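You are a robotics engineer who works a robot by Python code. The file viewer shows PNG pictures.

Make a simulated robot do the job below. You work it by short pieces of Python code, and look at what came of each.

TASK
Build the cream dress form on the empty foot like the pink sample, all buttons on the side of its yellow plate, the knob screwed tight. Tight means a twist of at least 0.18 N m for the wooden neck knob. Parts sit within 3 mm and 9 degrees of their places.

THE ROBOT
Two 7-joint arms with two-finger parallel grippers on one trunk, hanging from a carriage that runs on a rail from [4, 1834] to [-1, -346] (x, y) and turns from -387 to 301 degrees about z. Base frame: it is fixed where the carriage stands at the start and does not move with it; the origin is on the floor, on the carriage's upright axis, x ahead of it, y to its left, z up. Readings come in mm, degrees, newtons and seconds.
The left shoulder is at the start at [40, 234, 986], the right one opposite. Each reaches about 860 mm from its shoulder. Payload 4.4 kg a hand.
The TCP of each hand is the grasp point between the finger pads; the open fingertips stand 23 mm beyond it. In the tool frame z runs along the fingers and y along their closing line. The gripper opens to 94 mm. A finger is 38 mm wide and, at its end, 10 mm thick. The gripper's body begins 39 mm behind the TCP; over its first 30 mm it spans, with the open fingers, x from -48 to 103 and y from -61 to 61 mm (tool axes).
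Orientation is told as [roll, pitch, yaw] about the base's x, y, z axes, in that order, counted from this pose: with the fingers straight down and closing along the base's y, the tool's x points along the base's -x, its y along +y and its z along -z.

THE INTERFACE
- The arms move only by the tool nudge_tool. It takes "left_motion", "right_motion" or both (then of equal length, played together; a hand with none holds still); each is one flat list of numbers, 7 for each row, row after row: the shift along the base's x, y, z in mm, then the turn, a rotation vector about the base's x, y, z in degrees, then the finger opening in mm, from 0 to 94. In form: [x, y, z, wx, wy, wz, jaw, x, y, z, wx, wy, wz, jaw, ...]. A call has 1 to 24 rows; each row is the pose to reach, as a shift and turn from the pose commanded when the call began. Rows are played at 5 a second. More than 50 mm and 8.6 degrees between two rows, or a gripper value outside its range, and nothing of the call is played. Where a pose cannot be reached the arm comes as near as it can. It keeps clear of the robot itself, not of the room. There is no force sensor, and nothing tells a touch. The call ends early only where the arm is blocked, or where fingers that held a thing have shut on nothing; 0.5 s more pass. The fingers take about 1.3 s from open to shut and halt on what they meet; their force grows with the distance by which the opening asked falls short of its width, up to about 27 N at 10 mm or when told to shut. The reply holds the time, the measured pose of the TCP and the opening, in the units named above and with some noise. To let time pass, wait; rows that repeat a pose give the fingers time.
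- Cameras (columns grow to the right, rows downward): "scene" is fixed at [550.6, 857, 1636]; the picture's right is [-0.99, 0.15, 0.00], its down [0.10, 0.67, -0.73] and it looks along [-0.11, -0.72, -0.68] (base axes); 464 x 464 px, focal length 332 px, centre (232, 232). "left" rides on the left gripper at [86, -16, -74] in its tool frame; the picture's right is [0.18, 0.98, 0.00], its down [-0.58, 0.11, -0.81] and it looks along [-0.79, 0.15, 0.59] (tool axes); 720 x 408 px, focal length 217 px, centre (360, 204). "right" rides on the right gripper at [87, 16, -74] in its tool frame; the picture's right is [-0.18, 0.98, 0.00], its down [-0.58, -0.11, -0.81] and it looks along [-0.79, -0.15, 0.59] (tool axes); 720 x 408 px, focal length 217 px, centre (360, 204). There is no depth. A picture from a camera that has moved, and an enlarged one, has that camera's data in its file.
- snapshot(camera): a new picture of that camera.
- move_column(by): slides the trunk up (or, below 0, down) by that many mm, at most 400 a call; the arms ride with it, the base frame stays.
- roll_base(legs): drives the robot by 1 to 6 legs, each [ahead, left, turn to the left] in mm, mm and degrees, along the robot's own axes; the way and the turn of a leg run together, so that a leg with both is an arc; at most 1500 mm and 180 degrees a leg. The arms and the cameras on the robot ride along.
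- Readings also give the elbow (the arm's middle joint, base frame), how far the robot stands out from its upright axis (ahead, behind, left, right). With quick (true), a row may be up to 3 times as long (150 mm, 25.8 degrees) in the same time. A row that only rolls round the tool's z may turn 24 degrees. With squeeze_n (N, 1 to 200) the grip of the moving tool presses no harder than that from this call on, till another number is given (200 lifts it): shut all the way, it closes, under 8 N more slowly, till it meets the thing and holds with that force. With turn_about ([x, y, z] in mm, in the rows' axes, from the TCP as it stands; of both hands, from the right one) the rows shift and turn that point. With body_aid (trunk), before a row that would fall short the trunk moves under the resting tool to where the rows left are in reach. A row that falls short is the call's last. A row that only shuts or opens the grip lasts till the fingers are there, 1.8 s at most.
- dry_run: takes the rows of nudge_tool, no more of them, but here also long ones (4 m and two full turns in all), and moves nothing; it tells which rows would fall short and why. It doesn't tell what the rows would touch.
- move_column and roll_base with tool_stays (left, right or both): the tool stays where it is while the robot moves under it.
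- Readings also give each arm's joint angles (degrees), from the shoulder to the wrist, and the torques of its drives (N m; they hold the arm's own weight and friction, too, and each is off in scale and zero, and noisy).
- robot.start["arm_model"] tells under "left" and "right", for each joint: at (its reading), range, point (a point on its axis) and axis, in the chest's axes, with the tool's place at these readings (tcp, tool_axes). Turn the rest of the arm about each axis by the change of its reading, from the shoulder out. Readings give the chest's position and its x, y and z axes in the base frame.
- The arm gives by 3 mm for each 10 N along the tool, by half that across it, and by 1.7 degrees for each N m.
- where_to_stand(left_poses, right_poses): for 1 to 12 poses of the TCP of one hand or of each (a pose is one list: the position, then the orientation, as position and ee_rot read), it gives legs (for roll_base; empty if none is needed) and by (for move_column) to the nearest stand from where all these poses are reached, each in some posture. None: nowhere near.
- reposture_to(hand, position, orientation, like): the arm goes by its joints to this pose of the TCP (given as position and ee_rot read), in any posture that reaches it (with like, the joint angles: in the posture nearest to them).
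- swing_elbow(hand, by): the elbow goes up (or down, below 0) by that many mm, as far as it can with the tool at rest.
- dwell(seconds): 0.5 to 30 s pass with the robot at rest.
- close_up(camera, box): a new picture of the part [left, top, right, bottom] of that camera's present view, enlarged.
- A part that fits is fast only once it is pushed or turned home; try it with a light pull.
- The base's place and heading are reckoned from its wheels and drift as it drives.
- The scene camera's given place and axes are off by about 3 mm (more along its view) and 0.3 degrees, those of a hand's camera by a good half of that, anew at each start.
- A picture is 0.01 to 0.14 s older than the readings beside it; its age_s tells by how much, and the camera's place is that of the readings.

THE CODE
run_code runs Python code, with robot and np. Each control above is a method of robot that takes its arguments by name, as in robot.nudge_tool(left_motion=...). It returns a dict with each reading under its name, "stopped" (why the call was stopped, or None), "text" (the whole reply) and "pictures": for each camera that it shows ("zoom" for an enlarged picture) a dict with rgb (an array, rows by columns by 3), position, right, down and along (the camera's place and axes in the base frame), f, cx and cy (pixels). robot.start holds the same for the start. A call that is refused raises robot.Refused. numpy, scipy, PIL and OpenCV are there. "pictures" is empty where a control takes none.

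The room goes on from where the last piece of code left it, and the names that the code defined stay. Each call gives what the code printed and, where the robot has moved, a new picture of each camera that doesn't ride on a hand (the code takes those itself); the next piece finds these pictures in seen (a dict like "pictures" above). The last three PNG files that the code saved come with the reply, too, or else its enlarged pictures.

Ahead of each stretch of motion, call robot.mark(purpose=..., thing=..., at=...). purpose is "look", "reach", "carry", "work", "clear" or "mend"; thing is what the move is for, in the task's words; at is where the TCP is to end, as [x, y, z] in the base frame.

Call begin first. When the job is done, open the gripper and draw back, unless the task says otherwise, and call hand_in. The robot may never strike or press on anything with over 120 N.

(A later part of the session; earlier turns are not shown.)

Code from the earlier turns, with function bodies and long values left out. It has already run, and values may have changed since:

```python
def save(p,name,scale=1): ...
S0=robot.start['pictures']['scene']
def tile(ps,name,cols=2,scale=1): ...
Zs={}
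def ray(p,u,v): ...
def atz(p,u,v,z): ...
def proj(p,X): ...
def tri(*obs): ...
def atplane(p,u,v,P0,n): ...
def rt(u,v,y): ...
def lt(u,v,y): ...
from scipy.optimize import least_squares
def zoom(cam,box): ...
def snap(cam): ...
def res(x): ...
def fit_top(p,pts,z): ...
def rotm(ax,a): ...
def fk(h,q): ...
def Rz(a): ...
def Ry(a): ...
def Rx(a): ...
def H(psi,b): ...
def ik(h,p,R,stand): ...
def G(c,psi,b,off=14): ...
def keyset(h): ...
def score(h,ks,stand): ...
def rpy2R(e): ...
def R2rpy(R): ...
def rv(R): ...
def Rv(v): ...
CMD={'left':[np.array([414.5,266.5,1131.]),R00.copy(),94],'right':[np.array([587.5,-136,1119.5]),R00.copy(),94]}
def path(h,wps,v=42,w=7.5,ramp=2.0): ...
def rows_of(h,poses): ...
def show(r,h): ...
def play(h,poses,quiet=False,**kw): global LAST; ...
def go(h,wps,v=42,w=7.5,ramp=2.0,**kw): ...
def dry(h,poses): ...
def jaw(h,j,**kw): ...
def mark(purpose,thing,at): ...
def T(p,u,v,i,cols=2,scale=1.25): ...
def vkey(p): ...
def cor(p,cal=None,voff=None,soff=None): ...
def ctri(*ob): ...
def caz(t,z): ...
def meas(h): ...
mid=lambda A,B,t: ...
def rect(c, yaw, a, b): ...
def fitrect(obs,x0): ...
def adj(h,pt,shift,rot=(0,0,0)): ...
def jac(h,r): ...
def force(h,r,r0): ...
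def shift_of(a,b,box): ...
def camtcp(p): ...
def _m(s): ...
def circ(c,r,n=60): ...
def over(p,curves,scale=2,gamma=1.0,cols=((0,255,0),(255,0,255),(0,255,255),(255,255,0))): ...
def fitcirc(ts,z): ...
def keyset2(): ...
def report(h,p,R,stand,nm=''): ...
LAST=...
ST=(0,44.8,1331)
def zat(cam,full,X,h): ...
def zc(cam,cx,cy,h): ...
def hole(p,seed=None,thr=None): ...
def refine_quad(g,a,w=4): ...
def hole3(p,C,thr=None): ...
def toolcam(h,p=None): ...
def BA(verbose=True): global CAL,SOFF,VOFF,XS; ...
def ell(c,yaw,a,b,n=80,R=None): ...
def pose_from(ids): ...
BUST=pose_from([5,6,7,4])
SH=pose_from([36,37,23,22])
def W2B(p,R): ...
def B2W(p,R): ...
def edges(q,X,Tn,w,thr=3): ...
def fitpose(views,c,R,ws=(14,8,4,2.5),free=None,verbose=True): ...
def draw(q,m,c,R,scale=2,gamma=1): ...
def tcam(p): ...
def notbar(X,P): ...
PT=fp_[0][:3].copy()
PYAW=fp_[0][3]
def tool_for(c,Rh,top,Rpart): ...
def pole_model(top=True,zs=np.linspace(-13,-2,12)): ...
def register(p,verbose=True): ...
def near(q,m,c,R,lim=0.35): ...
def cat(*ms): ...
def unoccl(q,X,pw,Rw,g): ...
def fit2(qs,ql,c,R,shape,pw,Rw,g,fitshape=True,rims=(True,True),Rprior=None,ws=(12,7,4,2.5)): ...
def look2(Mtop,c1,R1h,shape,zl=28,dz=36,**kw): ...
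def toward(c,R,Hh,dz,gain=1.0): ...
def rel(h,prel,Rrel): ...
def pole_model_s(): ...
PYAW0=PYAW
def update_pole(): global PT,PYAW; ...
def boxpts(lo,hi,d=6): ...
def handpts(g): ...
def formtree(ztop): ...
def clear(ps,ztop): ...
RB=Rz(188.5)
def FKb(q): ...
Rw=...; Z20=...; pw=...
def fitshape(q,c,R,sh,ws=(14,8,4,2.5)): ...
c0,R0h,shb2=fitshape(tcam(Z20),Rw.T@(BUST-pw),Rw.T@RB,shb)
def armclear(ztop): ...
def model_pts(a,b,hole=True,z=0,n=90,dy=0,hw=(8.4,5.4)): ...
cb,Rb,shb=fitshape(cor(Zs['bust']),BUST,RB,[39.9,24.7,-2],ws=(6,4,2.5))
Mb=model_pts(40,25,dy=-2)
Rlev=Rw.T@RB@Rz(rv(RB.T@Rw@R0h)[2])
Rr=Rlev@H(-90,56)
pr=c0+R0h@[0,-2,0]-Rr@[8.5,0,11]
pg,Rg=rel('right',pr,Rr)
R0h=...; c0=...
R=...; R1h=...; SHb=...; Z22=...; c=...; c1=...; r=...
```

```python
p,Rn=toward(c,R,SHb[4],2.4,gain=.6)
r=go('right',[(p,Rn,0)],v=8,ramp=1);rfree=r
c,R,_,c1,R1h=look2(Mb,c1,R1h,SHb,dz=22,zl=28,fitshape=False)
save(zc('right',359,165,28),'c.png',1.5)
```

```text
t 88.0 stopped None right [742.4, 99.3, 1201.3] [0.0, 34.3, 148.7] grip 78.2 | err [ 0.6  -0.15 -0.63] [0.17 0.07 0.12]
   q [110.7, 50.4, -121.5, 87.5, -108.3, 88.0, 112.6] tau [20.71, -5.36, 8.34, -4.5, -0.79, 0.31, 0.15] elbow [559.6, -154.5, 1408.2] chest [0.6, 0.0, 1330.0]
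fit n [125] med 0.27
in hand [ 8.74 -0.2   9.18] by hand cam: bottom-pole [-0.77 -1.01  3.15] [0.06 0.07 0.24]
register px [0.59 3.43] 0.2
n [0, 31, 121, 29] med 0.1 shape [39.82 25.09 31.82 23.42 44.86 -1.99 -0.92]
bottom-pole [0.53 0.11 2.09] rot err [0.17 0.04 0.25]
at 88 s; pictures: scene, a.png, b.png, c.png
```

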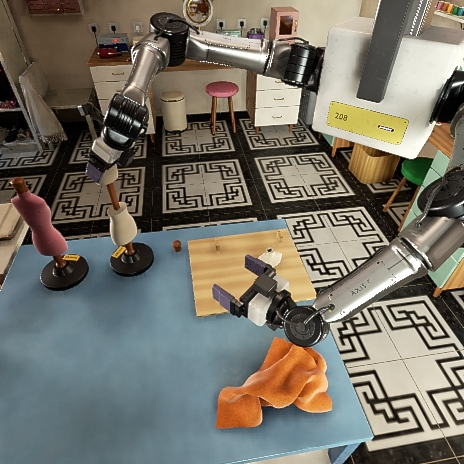

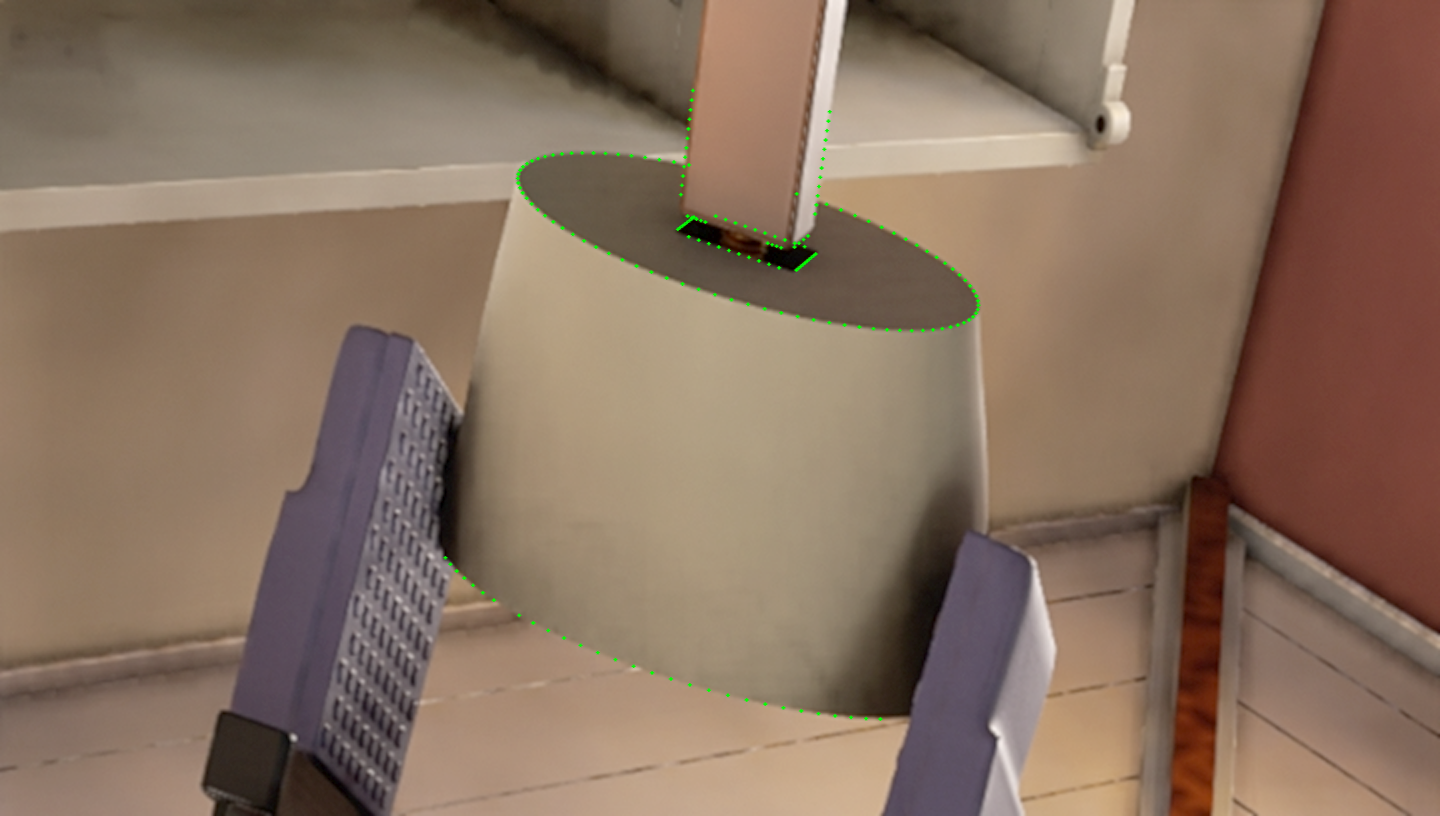

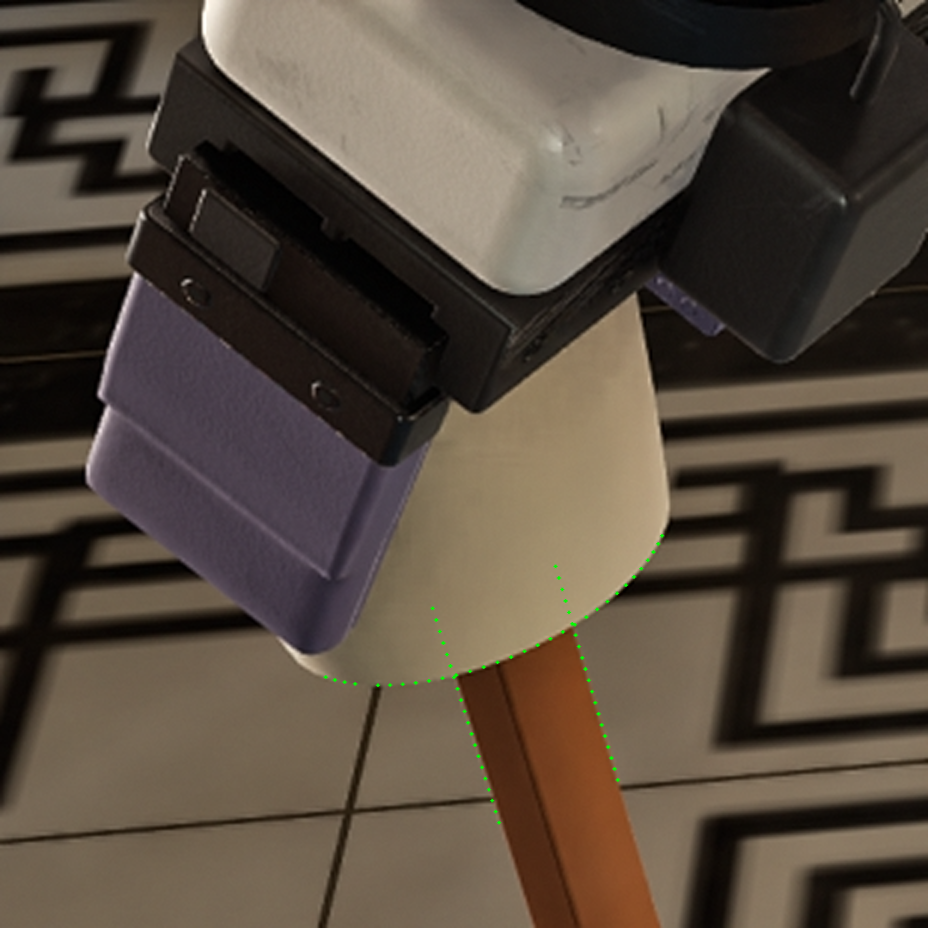

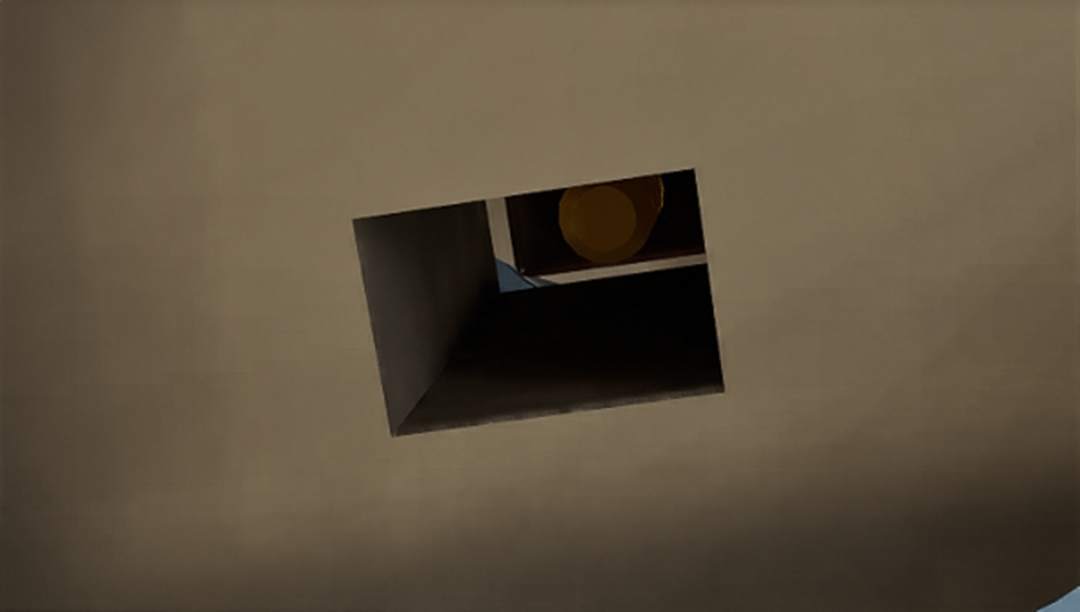

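```python
p,Rn,_=CMD['right'];p=p+[-0.35,-0.33,0]
r=play('right',[(p-[0,0,z],Rn,0) for z in (0.6,1.8,3.5,5.5,7)])
f=force('right',r,rfree);print(f)
Lf=snap('left');Z16l=zat('left',Lf,PT+[0,0,10],20);save(Z16l,'a.png',1.5)
Z16=zc('right',360,145,85);c2,R2h=fitpose([(tcam(Z16),Mb,notbar)],c1,R1h,ws=(8,5,3,2));print(c2-c1,rv(R1h.T@R2h))
if f[2]>-3 and np.linalg.norm(c2-c1)<0.6 and np.linalg.norm(rv(R1h.T@R2h))<1.2:
    p,Rn,_=CMD['right']
    r=go('right',[(p+[-0.15,0,-85],Rn,0)],v=16,ramp=2.5);rfree=r
    p,Rn,_=CMD['right']
    r=play('right',[(p-[0,0,z],Rn,0) for z in (3,6,8,9)]);print(force('right',r,rfree))
    Z16=zc('right',360,145,85);c2,R2h=fitpose([(tcam(Z16),Mb,notbar)],c1,R1h,ws=(8,5,3,2));print(c2-c1,rv(R1h.T@R2h))
    save(zat('scene',S0,[753,92,1010],62),'b.png',2.5);save(Z16,'c.png')
```

```text
t 89.2 stopped None right [740.9, 98.2, 1195.3] [0.0, 34.3, 148.7] grip 78.2 | err [-0.55 -0.92  0.37] [0.17 0.07 0.12]
   q [110.1, 50.4, -121.6, 87.6, -108.6, 87.6, 113.1] tau [19.94, -4.68, 8.54, -4.03, -0.87, 0.22, 0.13] elbow [559.4, -155.2, 1406.4] chest [0.6, 0.0, 1330.0]
[-0.74 -1.04 -0.73  0.17 -0.19  0.19]
fit n [123] med 0.19
[-0.01  0.   -0.01] [-0.11 -0.04 -0.01]
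t 91.1 stopped None right [741.3, 97.8, 1109.3] [0.0, 34.3, 148.7] grip 78.2 | err [ 0.   -1.32 -0.63] [0.17 0.07 0.12]
   q [101.1, 49.2, -122.2, 85.9, -113.1, 81.1, 118.1] tau [20.77, -3.6, 8.49, -4.74, -0.77, 0.25, 0.02] elbow [570.8, -143.7, 1364.8] chest [0.5, 0.0, 1330.0]
t 92.2 stopped None right [741.6, 98.7, 1103.4] [0.1, 34.3, 148.7] grip 78.2 | err [ 0.3  -0.42  2.47] [0.1  0.11 0.06]
   q [101.1, 48.6, -123.7, 85.3, -112.6, 79.9, 118.6] tau [18.31, -3.43, 6.81, -3.99, -0.52, 0.03, 0.15] elbow [569.4, -136.7, 1365.3] chest [0.8, 0.0, 1329.3]
[-0.85 -0.41 -5.06  0.08 -0.29  0.01]
fit n [99] med 0.2
[-0.02  0.1   0.  ] [-0.2  -0.41 -0.09]
at 92 s; pictures: scene, a.png, b.png, c.png
```

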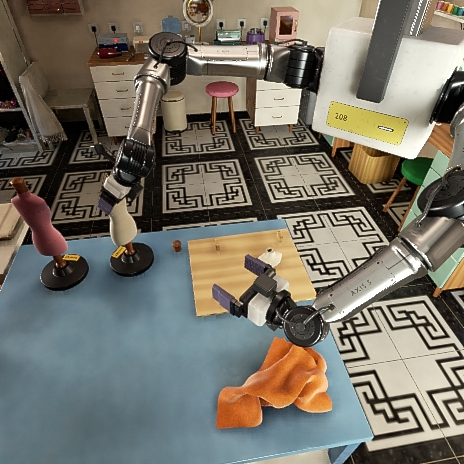

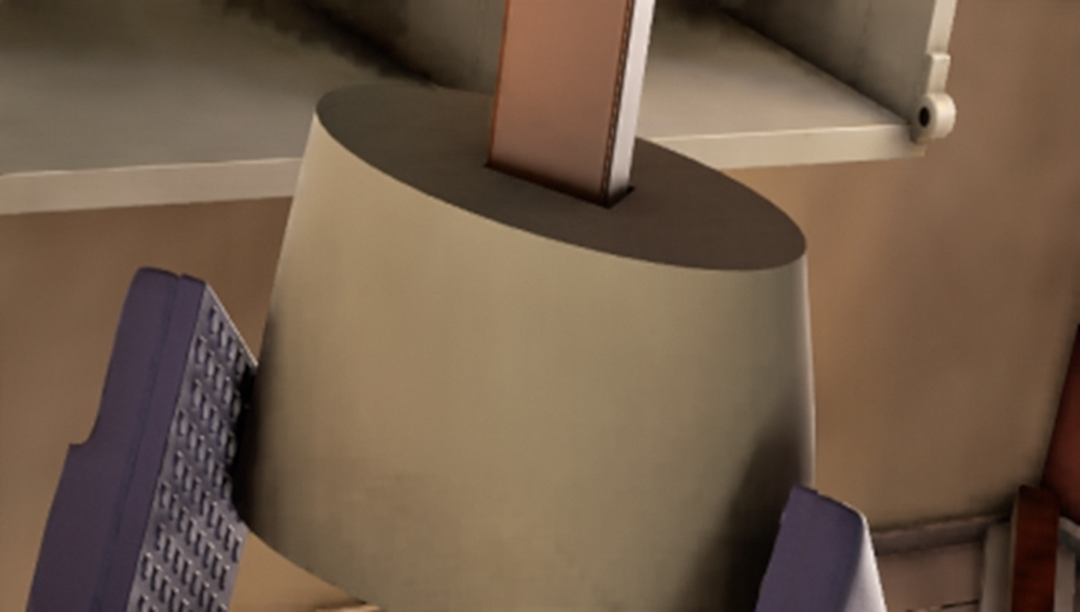

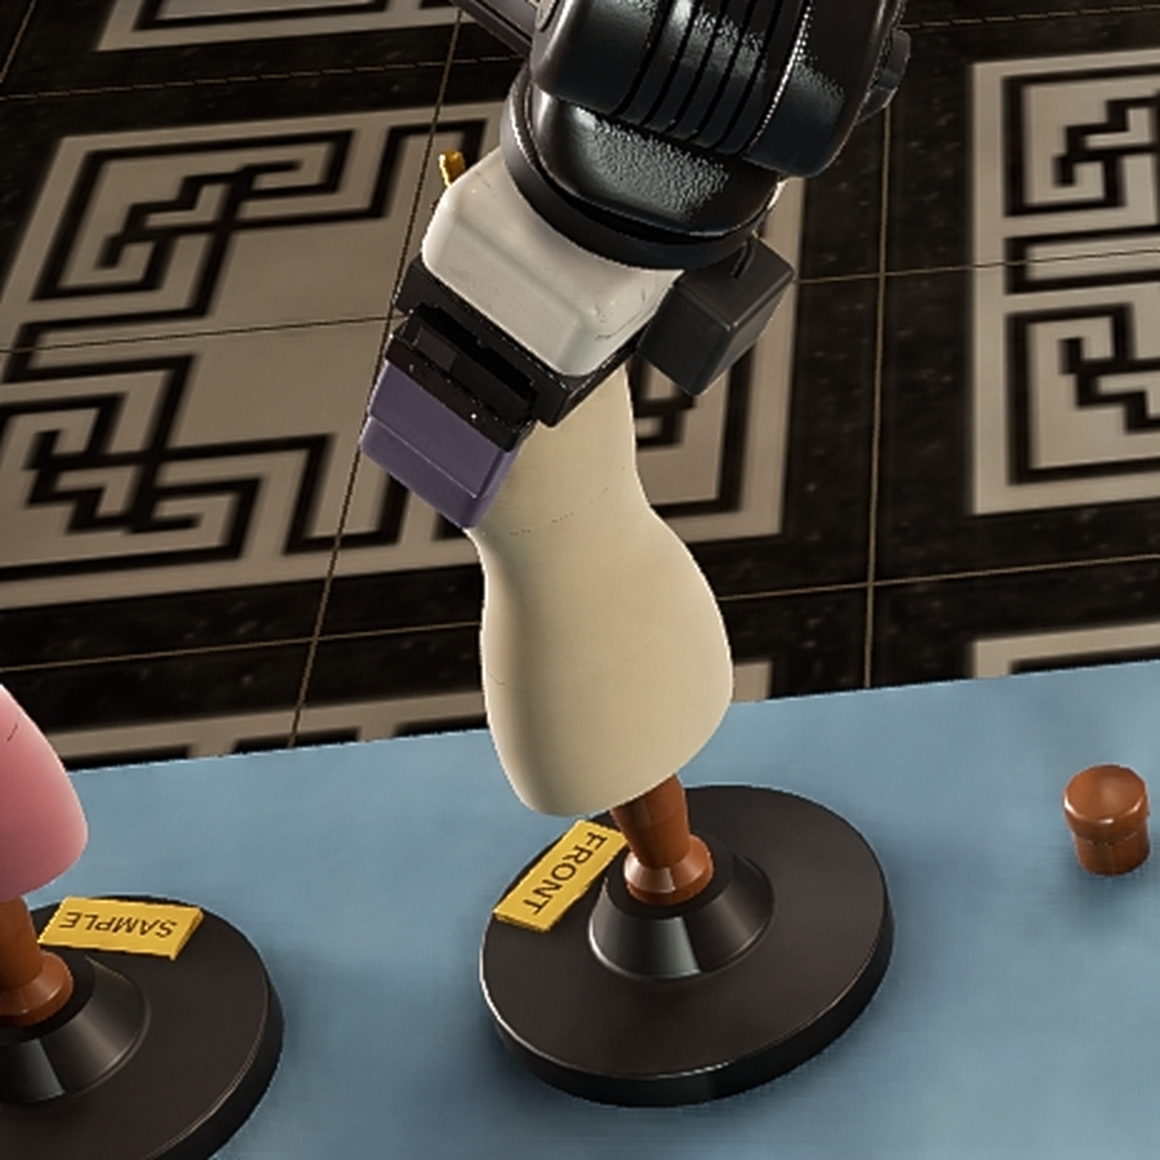

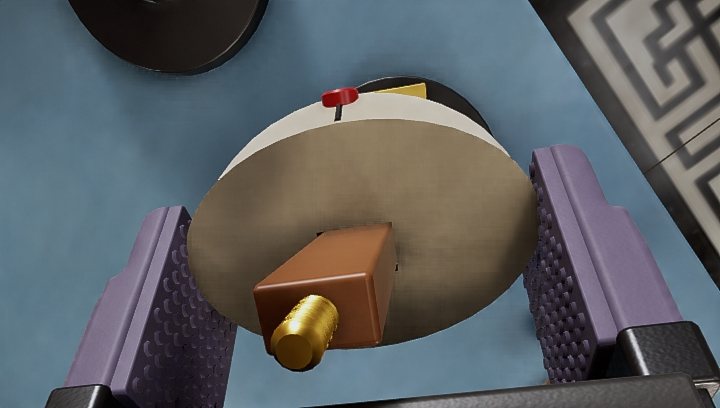

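```python
RS=Rz(14)
Rg=H(14,85);pg,Rg=W2B(SH-Rg@[0,0,12.5],Rg);pre=pg+[0,0,42]
p,Rn,_=CMD['right'];CMD['right'][2]=94
pt=path('right',[(p-55*Rn[:,2]+[-12,8,-8],Rn,94),([590,150,1120],mid(Rn,Rg,.35),80),([390,172,1010],mid(Rn,Rg,.88),60),(pre,Rg,52)])
clear(pt,1099)
ph,Rh=W2B(PT+[0,0,13.6+8+55]-H(PYAW,85)@[0,0,12.5],H(PYAW,85))
ok=dry('right',pt+[(pg,Rg,50)]) and dry('right',pt+[(pg,Rg,50),(pre,Rg,50),(np.array([500,150,1120.]),mid(Rg,Rh,.5),50),(ph+[-30,0,15],Rh,50),(ph,Rh,50),(ph-[0,0,75],Rh,50)])
CMD['right'][2]=0
report('right',pg,Rg,ST);report('right',ph,Rh,ST)
if ok:
    mark('clear','bust section',p-55*Rn[:,2])
    r=jaw('right',94,quiet=True)
    mark('reach','shoulder section',pg)
    r=play('right',pt)
    R23=snap('right');save(R23,'a.png',2)
    Z23=zat('right',R23,SH-[0,0,8],42)
    Ms=model_pts(13.8,13.0,dy=0)
    pw,Rw=B2W(*camtcp(R23))
    c0,R0h,shs=fitshape(tcam(Z23),Rw.T@(SH-pw),Rw.T@RS,[13.8,13,0])
    print('world',Rw@c0+pw,rv(RS.T@Rw@R0h))
    Ms=model_pts(shs[0],shs[1],dy=shs[2])
    save({'rgb':draw(tcam(Z23),Ms,c0,R0h)},'b.png')
```

```text
clearance hand,wrist [(8, 71), (23, 102), (47, 134), (75, 161), (101, 187), (121, 213), (143, 237), (162, 258), (180, 276), (200, 293), (227, 312), (259, 334), (283, 352), (291, 357)]
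dry: 15 every row is in reach
dry: 20 every row is in reach
 0 [  73.   29. -118.  118.   54.  -71.  -48.] [ 532.  -22. 1218.] 26 swivel [-132.   24.] 124
 1 [  73.   29. -118.  118. -126.   71.  132.] [ 532.  -22. 1218.] 26 swivel [-132.   24.] 116
 0 [ 118.   -5.  126.   74. -123.  -69.  111.] [ 432.  104. 1492.] 18 swivel [ 60. 152.] 96
 1 [ 110.   56. -111.   74.  -78.   84.    2.] [ 559. -189. 1401.] 31 swivel [-124.  152.] 168
t 96.2 stopped None right [322.4, 174.9, 955.7] [0.1, 4.8, -165.8] grip 52.2 | err [ 0.32  0.47 -1.93] [-0.15  0.17 -0.  ]
   q [81.3, 28.0, -120.9, 122.7, -121.0, 69.5, 134.8] tau [17.76, 0.32, 6.94, -0.18, -0.27, 0.13, 0.1] elbow [538.0, -6.5, 1262.3] chest [0.6, 0.0, 1330.0]
shape [13.99 13.01 -0.02] med 0.12 124
world [323.82 174.61 903.25] [ 0.   -0.   -0.75]
at 96 s; pictures: scene, a.png, b.png
```

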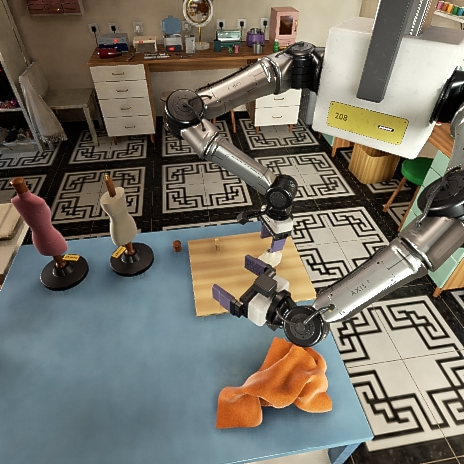

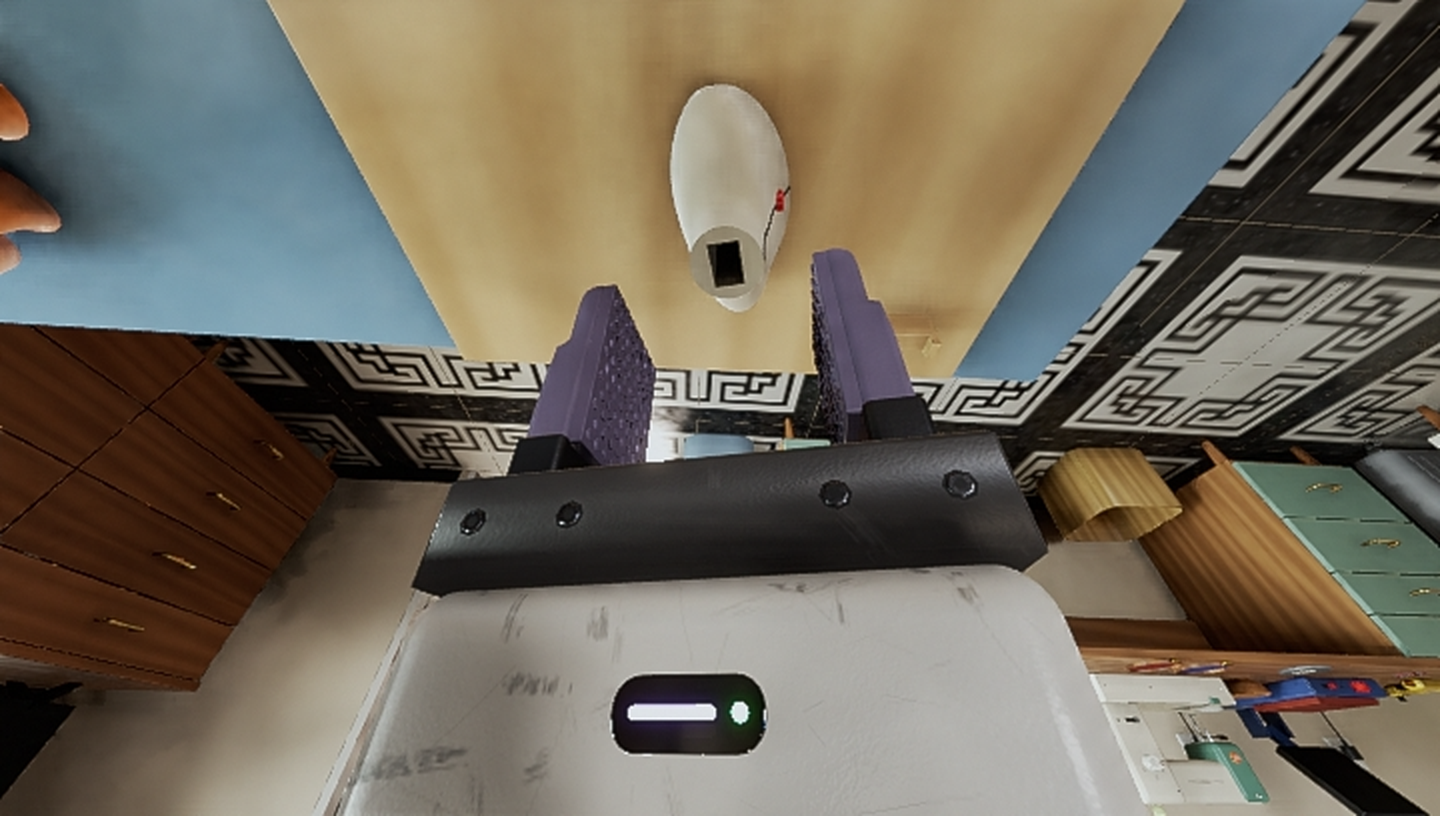

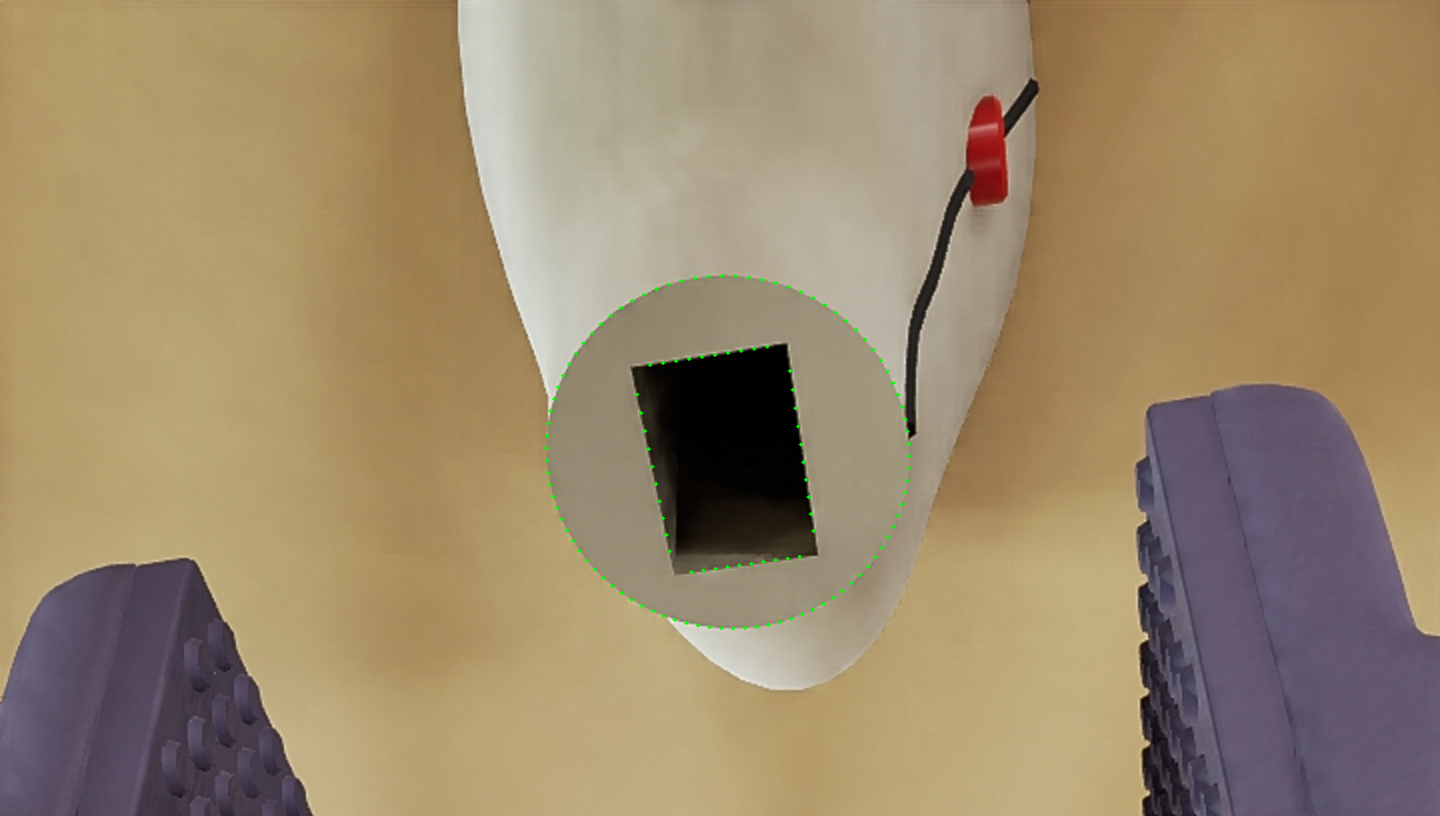

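```python
print([((atplane(tcam(Z23),u/2,v/2,c0,R0h[:,0])-c0)@R0h)[1:] for u,v in [(911,430),(911,380),(916,325),(935,280),(950,220),(968,178),(1035,85)]])
z=update_pole()
Ms=model_pts(14,13)
Rr=R0h@H(0,85);pr=c0-Rr@[0,0,13]
pg,Rg=rel('right',pr,Rr);print(pg)
r=go('right',[(pg,Rg,42)],v=16)
Z24=zc('right',360,150,60);c0,R0h=fitpose([(tcam(Z24),Ms,notbar)],Rr.T@(c0-pr),Rr.T@R0h,ws=(18,10,5,3,2))
print('neck top in tool',c0,rv(H(0,85)@R0h))
save({'rgb':draw(tcam(Z24),Ms,c0,R0h)},'a.png')
if abs(c0[1])<1.5 and 11<c0[2]<15:
    r=jaw('right',0,squeeze_n=22)
    Z25=zc('right',360,150,60);c1,R1h=fitpose([(tcam(Z25),Ms,notbar)],c0,R0h);print(c1,rv(R0h.T@R1h))
    save({'rgb':draw(tcam(Z25),Ms,c1,R1h)},'a.png');save(zat('scene',S0,SH-[0,0,10],25),'b.png',2)
```

```text
[array([-13.26,  -0.96]), array([-13.64,  -7.84]), array([-14.46, -15.77]), array([-16.31, -22.29]), array([-18.11, -31.78]), array([-20.05, -38.63]), array([-27.  , -54.15])]
fit n [36] med 0.23
pole top moved [-0.04  0.16  0.  ] [0.   0.   0.57] by template [-0.04  0.17  0.  ] 0.96
[323.13 173.99 917.45]
t 97.7 stopped None right [323.9, 173.2, 917.2] [-0.3, 4.9, -166.4] grip 43.3 | err [ 0.77 -0.79 -0.25] [0.14 0.21 0.24]
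   q [77.2, 27.3, -122.7, 118.4, -125.4, 66.8, 135.0] tau [17.19, 0.15, 6.49, 0.64, -0.27, 0.08, 0.09] elbow [533.8, -5.5, 1239.8] chest [0.7, 0.0, 1329.4]
fit n [120] med 0.17
neck top in tool [-1.25 -0.74 13.93] [-0.42 -0.02 -0.38]
t 98.8 stopped None right [323.9, 173.1, 917.1] [-0.3, 4.9, -166.5] grip 25.9 | err [ 0.77 -0.89 -0.35] [0.14 0.21 0.14]
   q [77.2, 27.3, -122.7, 118.4, -125.4, 66.8, 134.9] tau [17.82, -0.41, 6.42, 0.58, -0.32, 0.03, 0.04] elbow [533.6, -7.5, 1235.6] chest [0.7, 0.0, 1329.5]
fit n [119] med 0.25
[-0.57 -0.15 13.26] [ 0.34 -0.55  0.47]
at 99 s; pictures: scene, a.png, b.png
```

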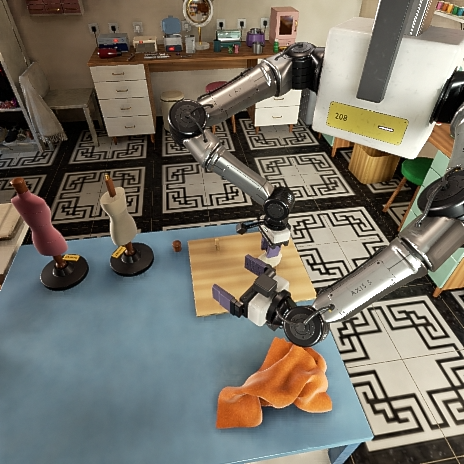

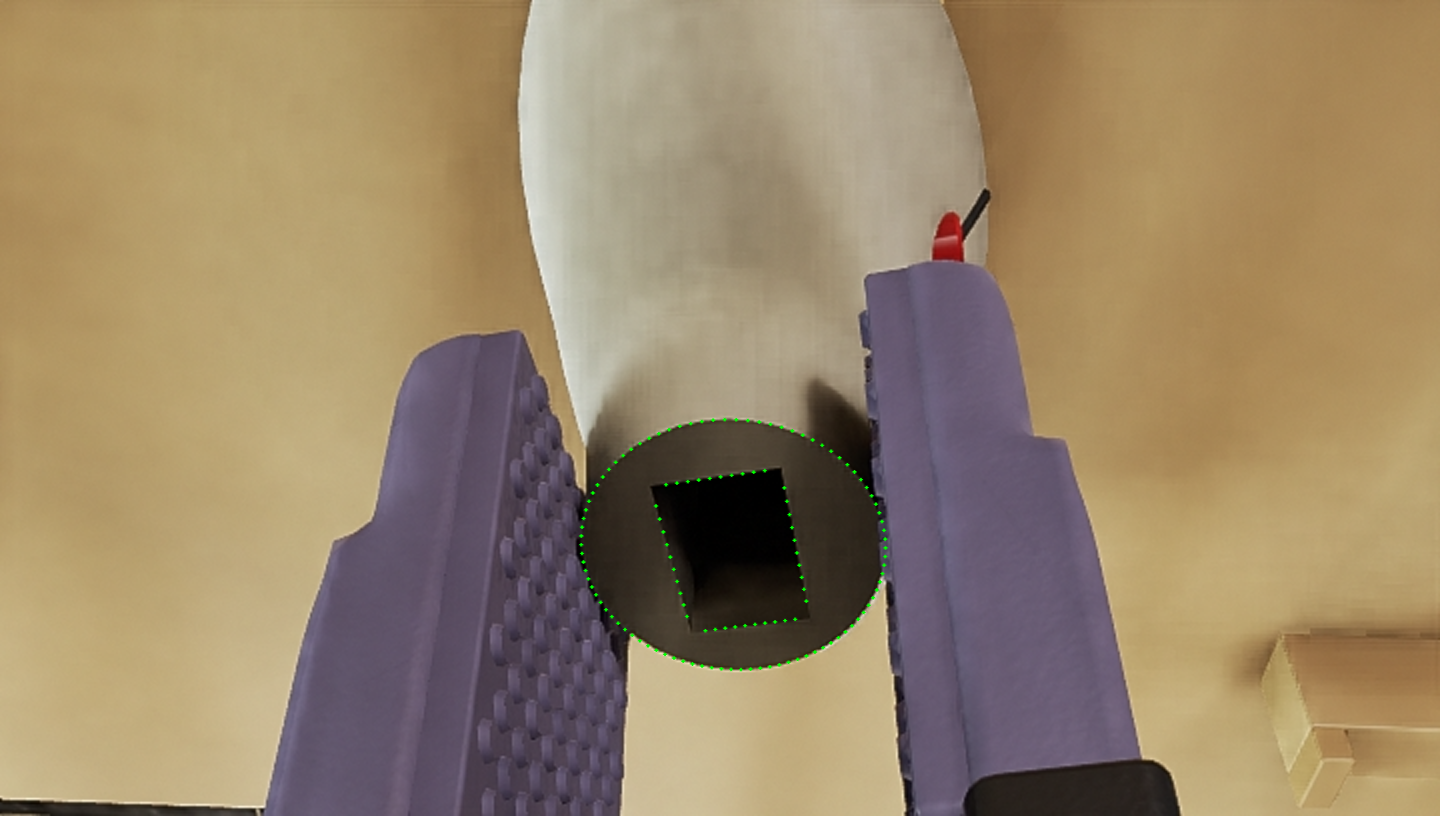

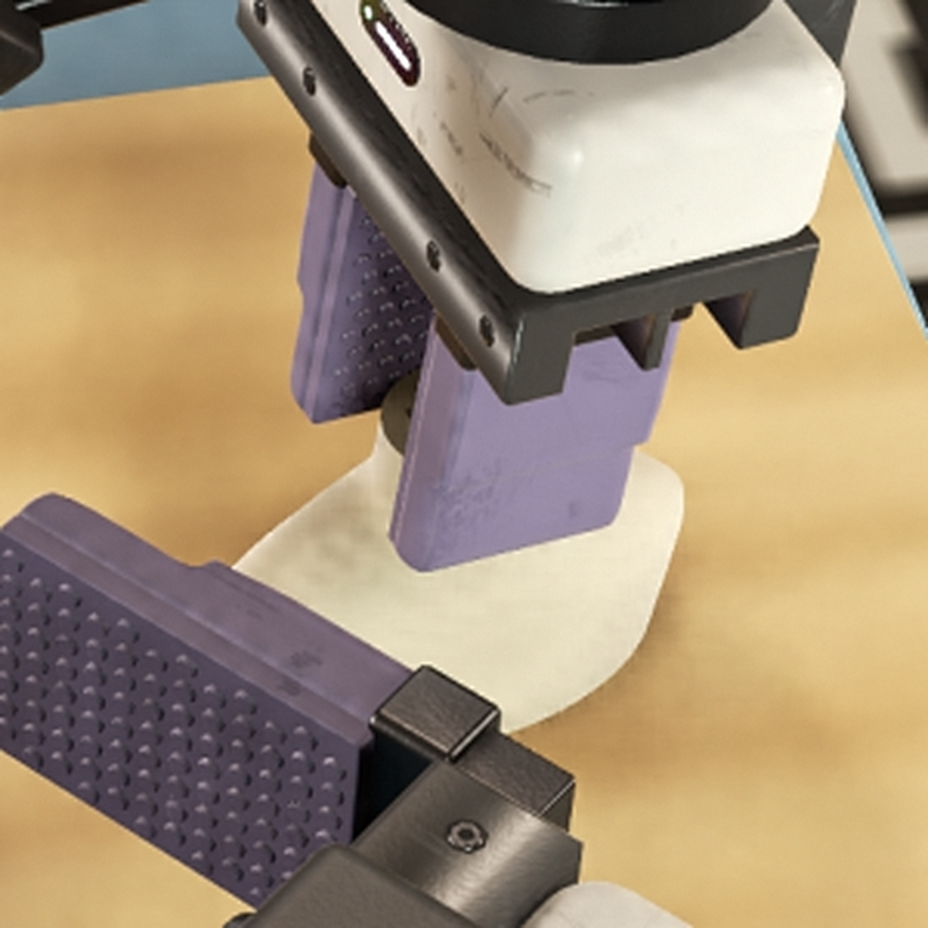

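```python
PYAW=PYAW0+0.45
ph,Rh=tool_for(c1,R1h,PT+[-1,-1,13.6+10+55],Rz(PYAW))
p,R,_=CMD['right']
ps=path('right',[(p+[4,0,35],R,0),([480,165,1065],mid(R,Rh,.38),0),([640,125,1225],mid(R,Rh,.8),0),(ph+[-42,12,16],Rh,0),(ph,Rh,0)])
if dry('right',ps) and dry('right',ps+[(ph-[0,0,z],Rh,0) for z in (40,80)]):
    mark('carry','shoulder section',ph-[0,0,75])
    r=play('right',ps)
    c,R,SHs,c1,R1h=look2(Ms,c1,R1h,[14,13,39.95,25,55,0,-2],dz=40,zl=30,fitshape=[10,10,3,3,1,10,3],rims=(True,False))
```

```text
dry: 17 every row is in reach
dry: 19 every row is in reach
t 102.8 stopped None right [752.0, 91.6, 1242.3] [0.1, 4.5, -121.1] grip 25.9 | err [ 0.49 -0.2  -0.5 ] [-0.04 -0.19 -0.14]
   q [111.7, 55.6, -113.4, 73.9, -77.2, 83.9, 1.6] tau [19.4, -6.18, 8.89, -4.03, -0.14, -0.22, 0.09] elbow [557.5, -187.3, 1406.4] chest [0.6, 0.0, 1329.4]
fit n [106] med 0.27
in hand [-1.3  -0.31 14.14] by hand cam: bottom-pole [-0.91 -2.75 22.3 ] [-0.81 -0.16  0.13]
register px [-7.96 -0.36] 0.13
n [39, 29, 130, 0] med 0.21 shape [13.56 12.45 39.72 26.78 55.61  0.94 -2.69]
bottom-pole [ 1.73 -0.34 22.25] rot err [-0.95 -1.3  -0.11]
at 103 s; pictures: scene, a.png, b.png
```

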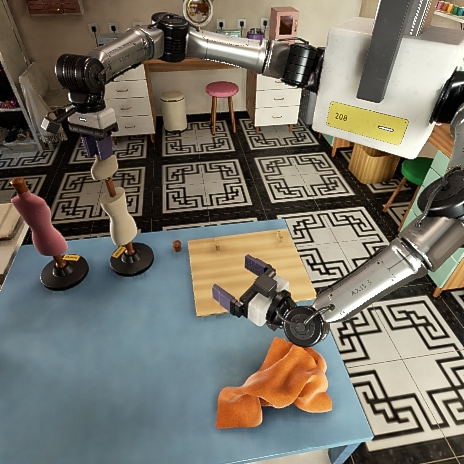

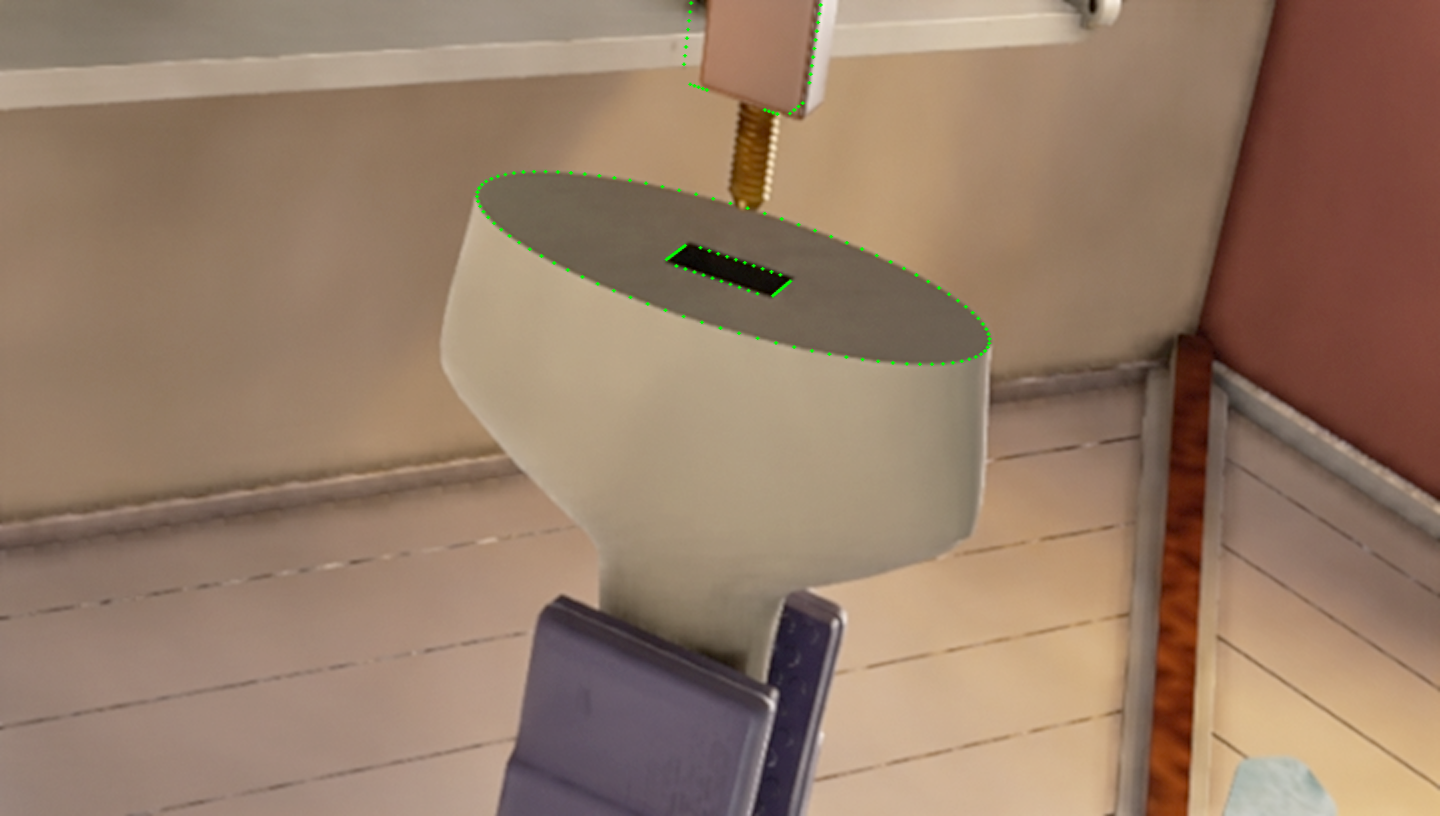

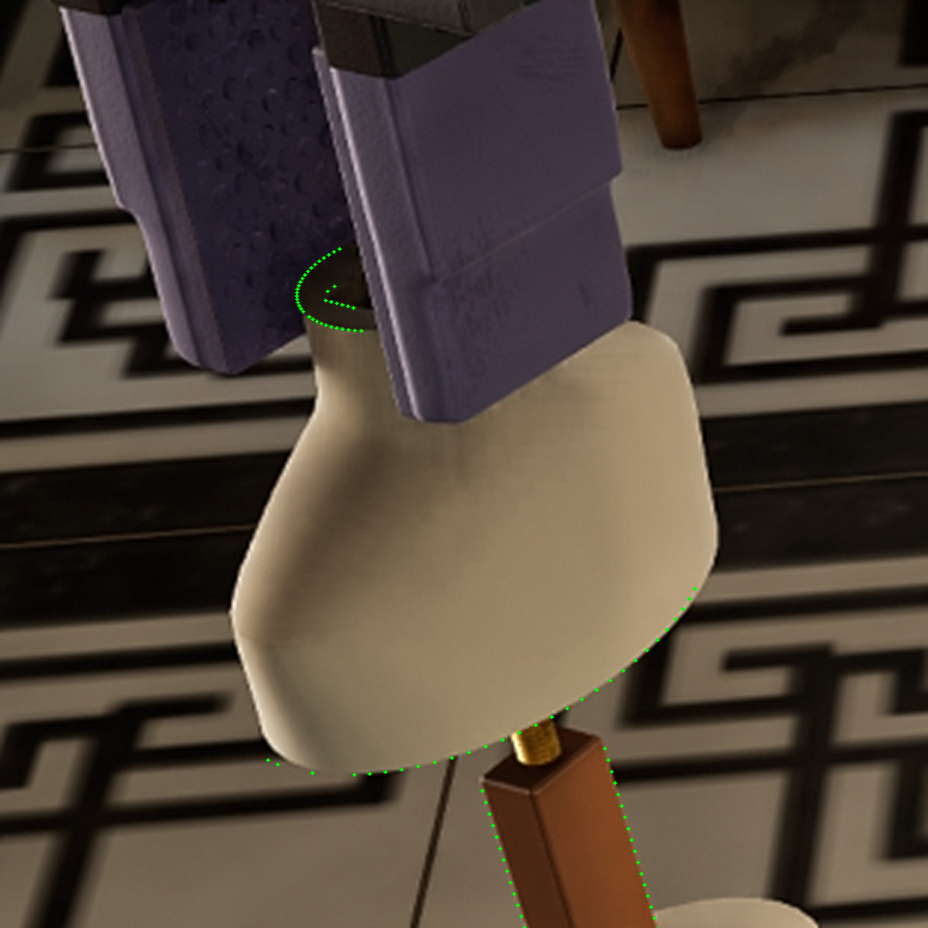

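```python
def register(p,verbose=True):
    q=cor(p);P,Tn,_=pole_model();X=P@Rz(PYAW).T+PT;tot=np.array([0.4,2.9])*p['f']/1550;q['cx']+=tot[0];q['cy']+=tot[1]
    for w in (4,3,2):
        e,n,ok=edges(q,X,Tn@Rz(PYAW).T,w,1.5);r0=((proj(q,X)-e)*n).sum(1)[ok]
        s=least_squares(lambda x:r0+n[ok]@x,[0,0],loss='soft_l1',f_scale=max(.4,w/5));q['cx']+=s.x[0];q['cy']+=s.x[1];tot+=s.x
    if verbose: print('register px',tot,np.median(abs(s.fun)).round(2))
    return q
c,R,SHs,c1,R1h=look2(Ms,c1,R1h,[14,13,39.95,25,55,0,-2],dz=25,zl=24,fitshape=[30,30,10,10,3,30,10],rims=(True,False))
```

```text
fit n [109] med 0.22
in hand [-1.3  -0.31 14.14] by hand cam: bottom-pole [-0.98 -2.74 22.3 ] [-0.78 -0.08  0.1 ]
register px [-0.23  2.73] 0.34
n [27, 34, 130, 0] med 0.1 shape [14.   13.01 39.83 24.91 55.09 -0.02 -1.91]
bottom-pole [-0.23 -1.48 21.77] rot err [-0.55 -0.12  0.16]
at 103 s; pictures: a.png, b.png
```

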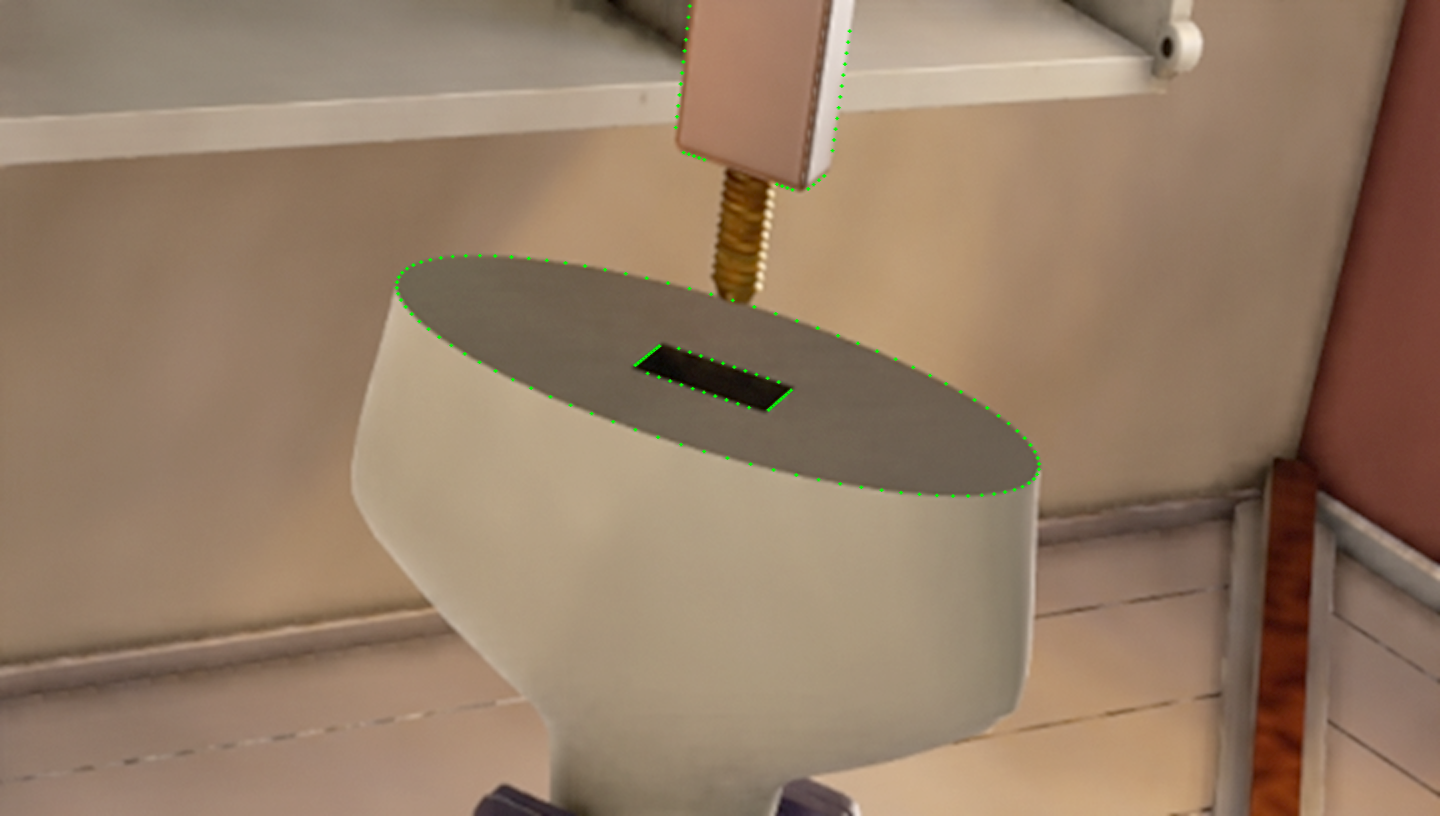

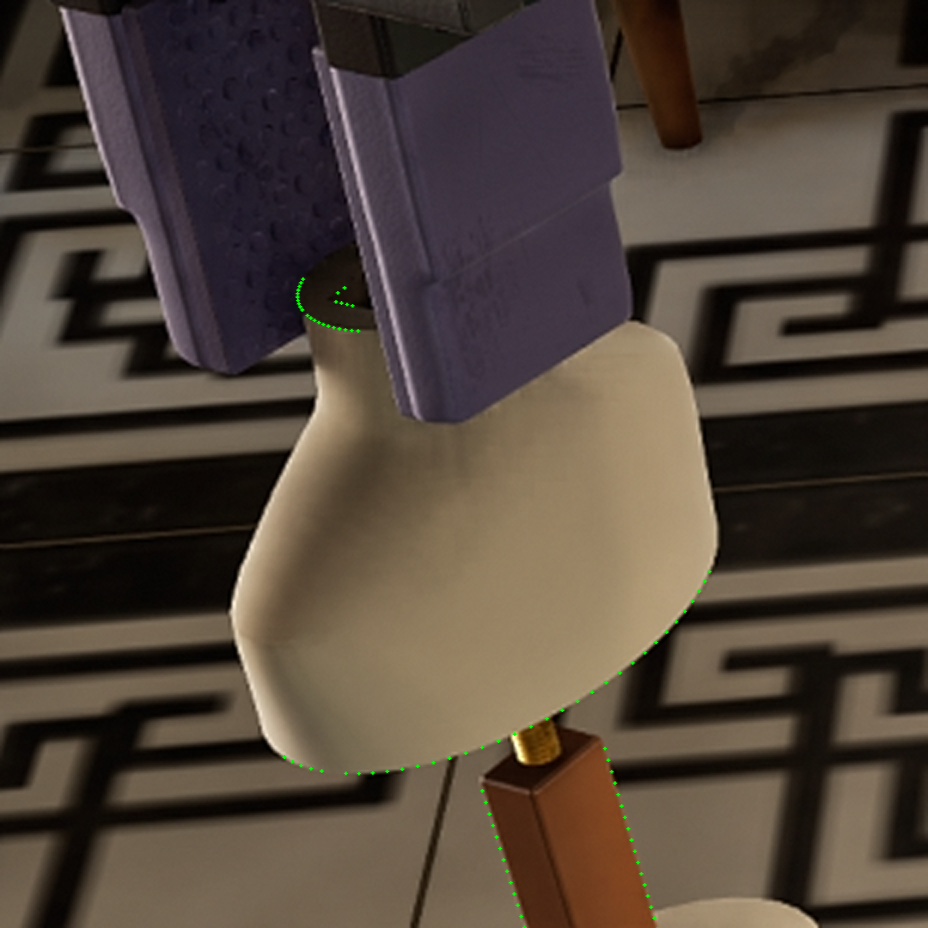

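```python
p,Rn=toward(c,R,SHs[4],2.6,gain=.8)
p=p+[0,-0.25,0]
r=go('right',[(p,Rn,0)],v=8,ramp=1);rfree=r
c,R,_,c1,R1h=look2(Ms,c1,R1h,SHs,dz=14,zl=24,fitshape=False,rims=(True,False))
```

```text
t 103.9 stopped None right [752.6, 93.0, 1224.6] [-0.2, 4.9, -121.3] grip 25.9 | err [0.73 0.51 0.96] [ 0.02 -0.24 -0.19]
   q [109.8, 55.9, -113.3, 74.5, -77.6, 81.6, 2.0] tau [19.58, -5.04, 8.76, -4.06, -0.27, -0.16, 0.15] elbow [558.7, -190.5, 1398.6] chest [0.6, 0.0, 1329.5]
fit n [113] med 0.28
in hand [-1.33 -0.32 14.15] by hand cam: bottom-pole [-1.33  0.09  2.5 ] [-0.39  0.1  -0.09]
register px [0.51 0.08] 0.37
n [28, 34, 124, 0] med 0.27 shape [14.01 13.01 39.83 24.9  55.08 -0.03 -1.9 ]
bottom-pole [-0.45  1.21  3.62] rot err [-0.12 -0.04  0.32]
at 104 s; pictures: scene, a.png, b.png
```

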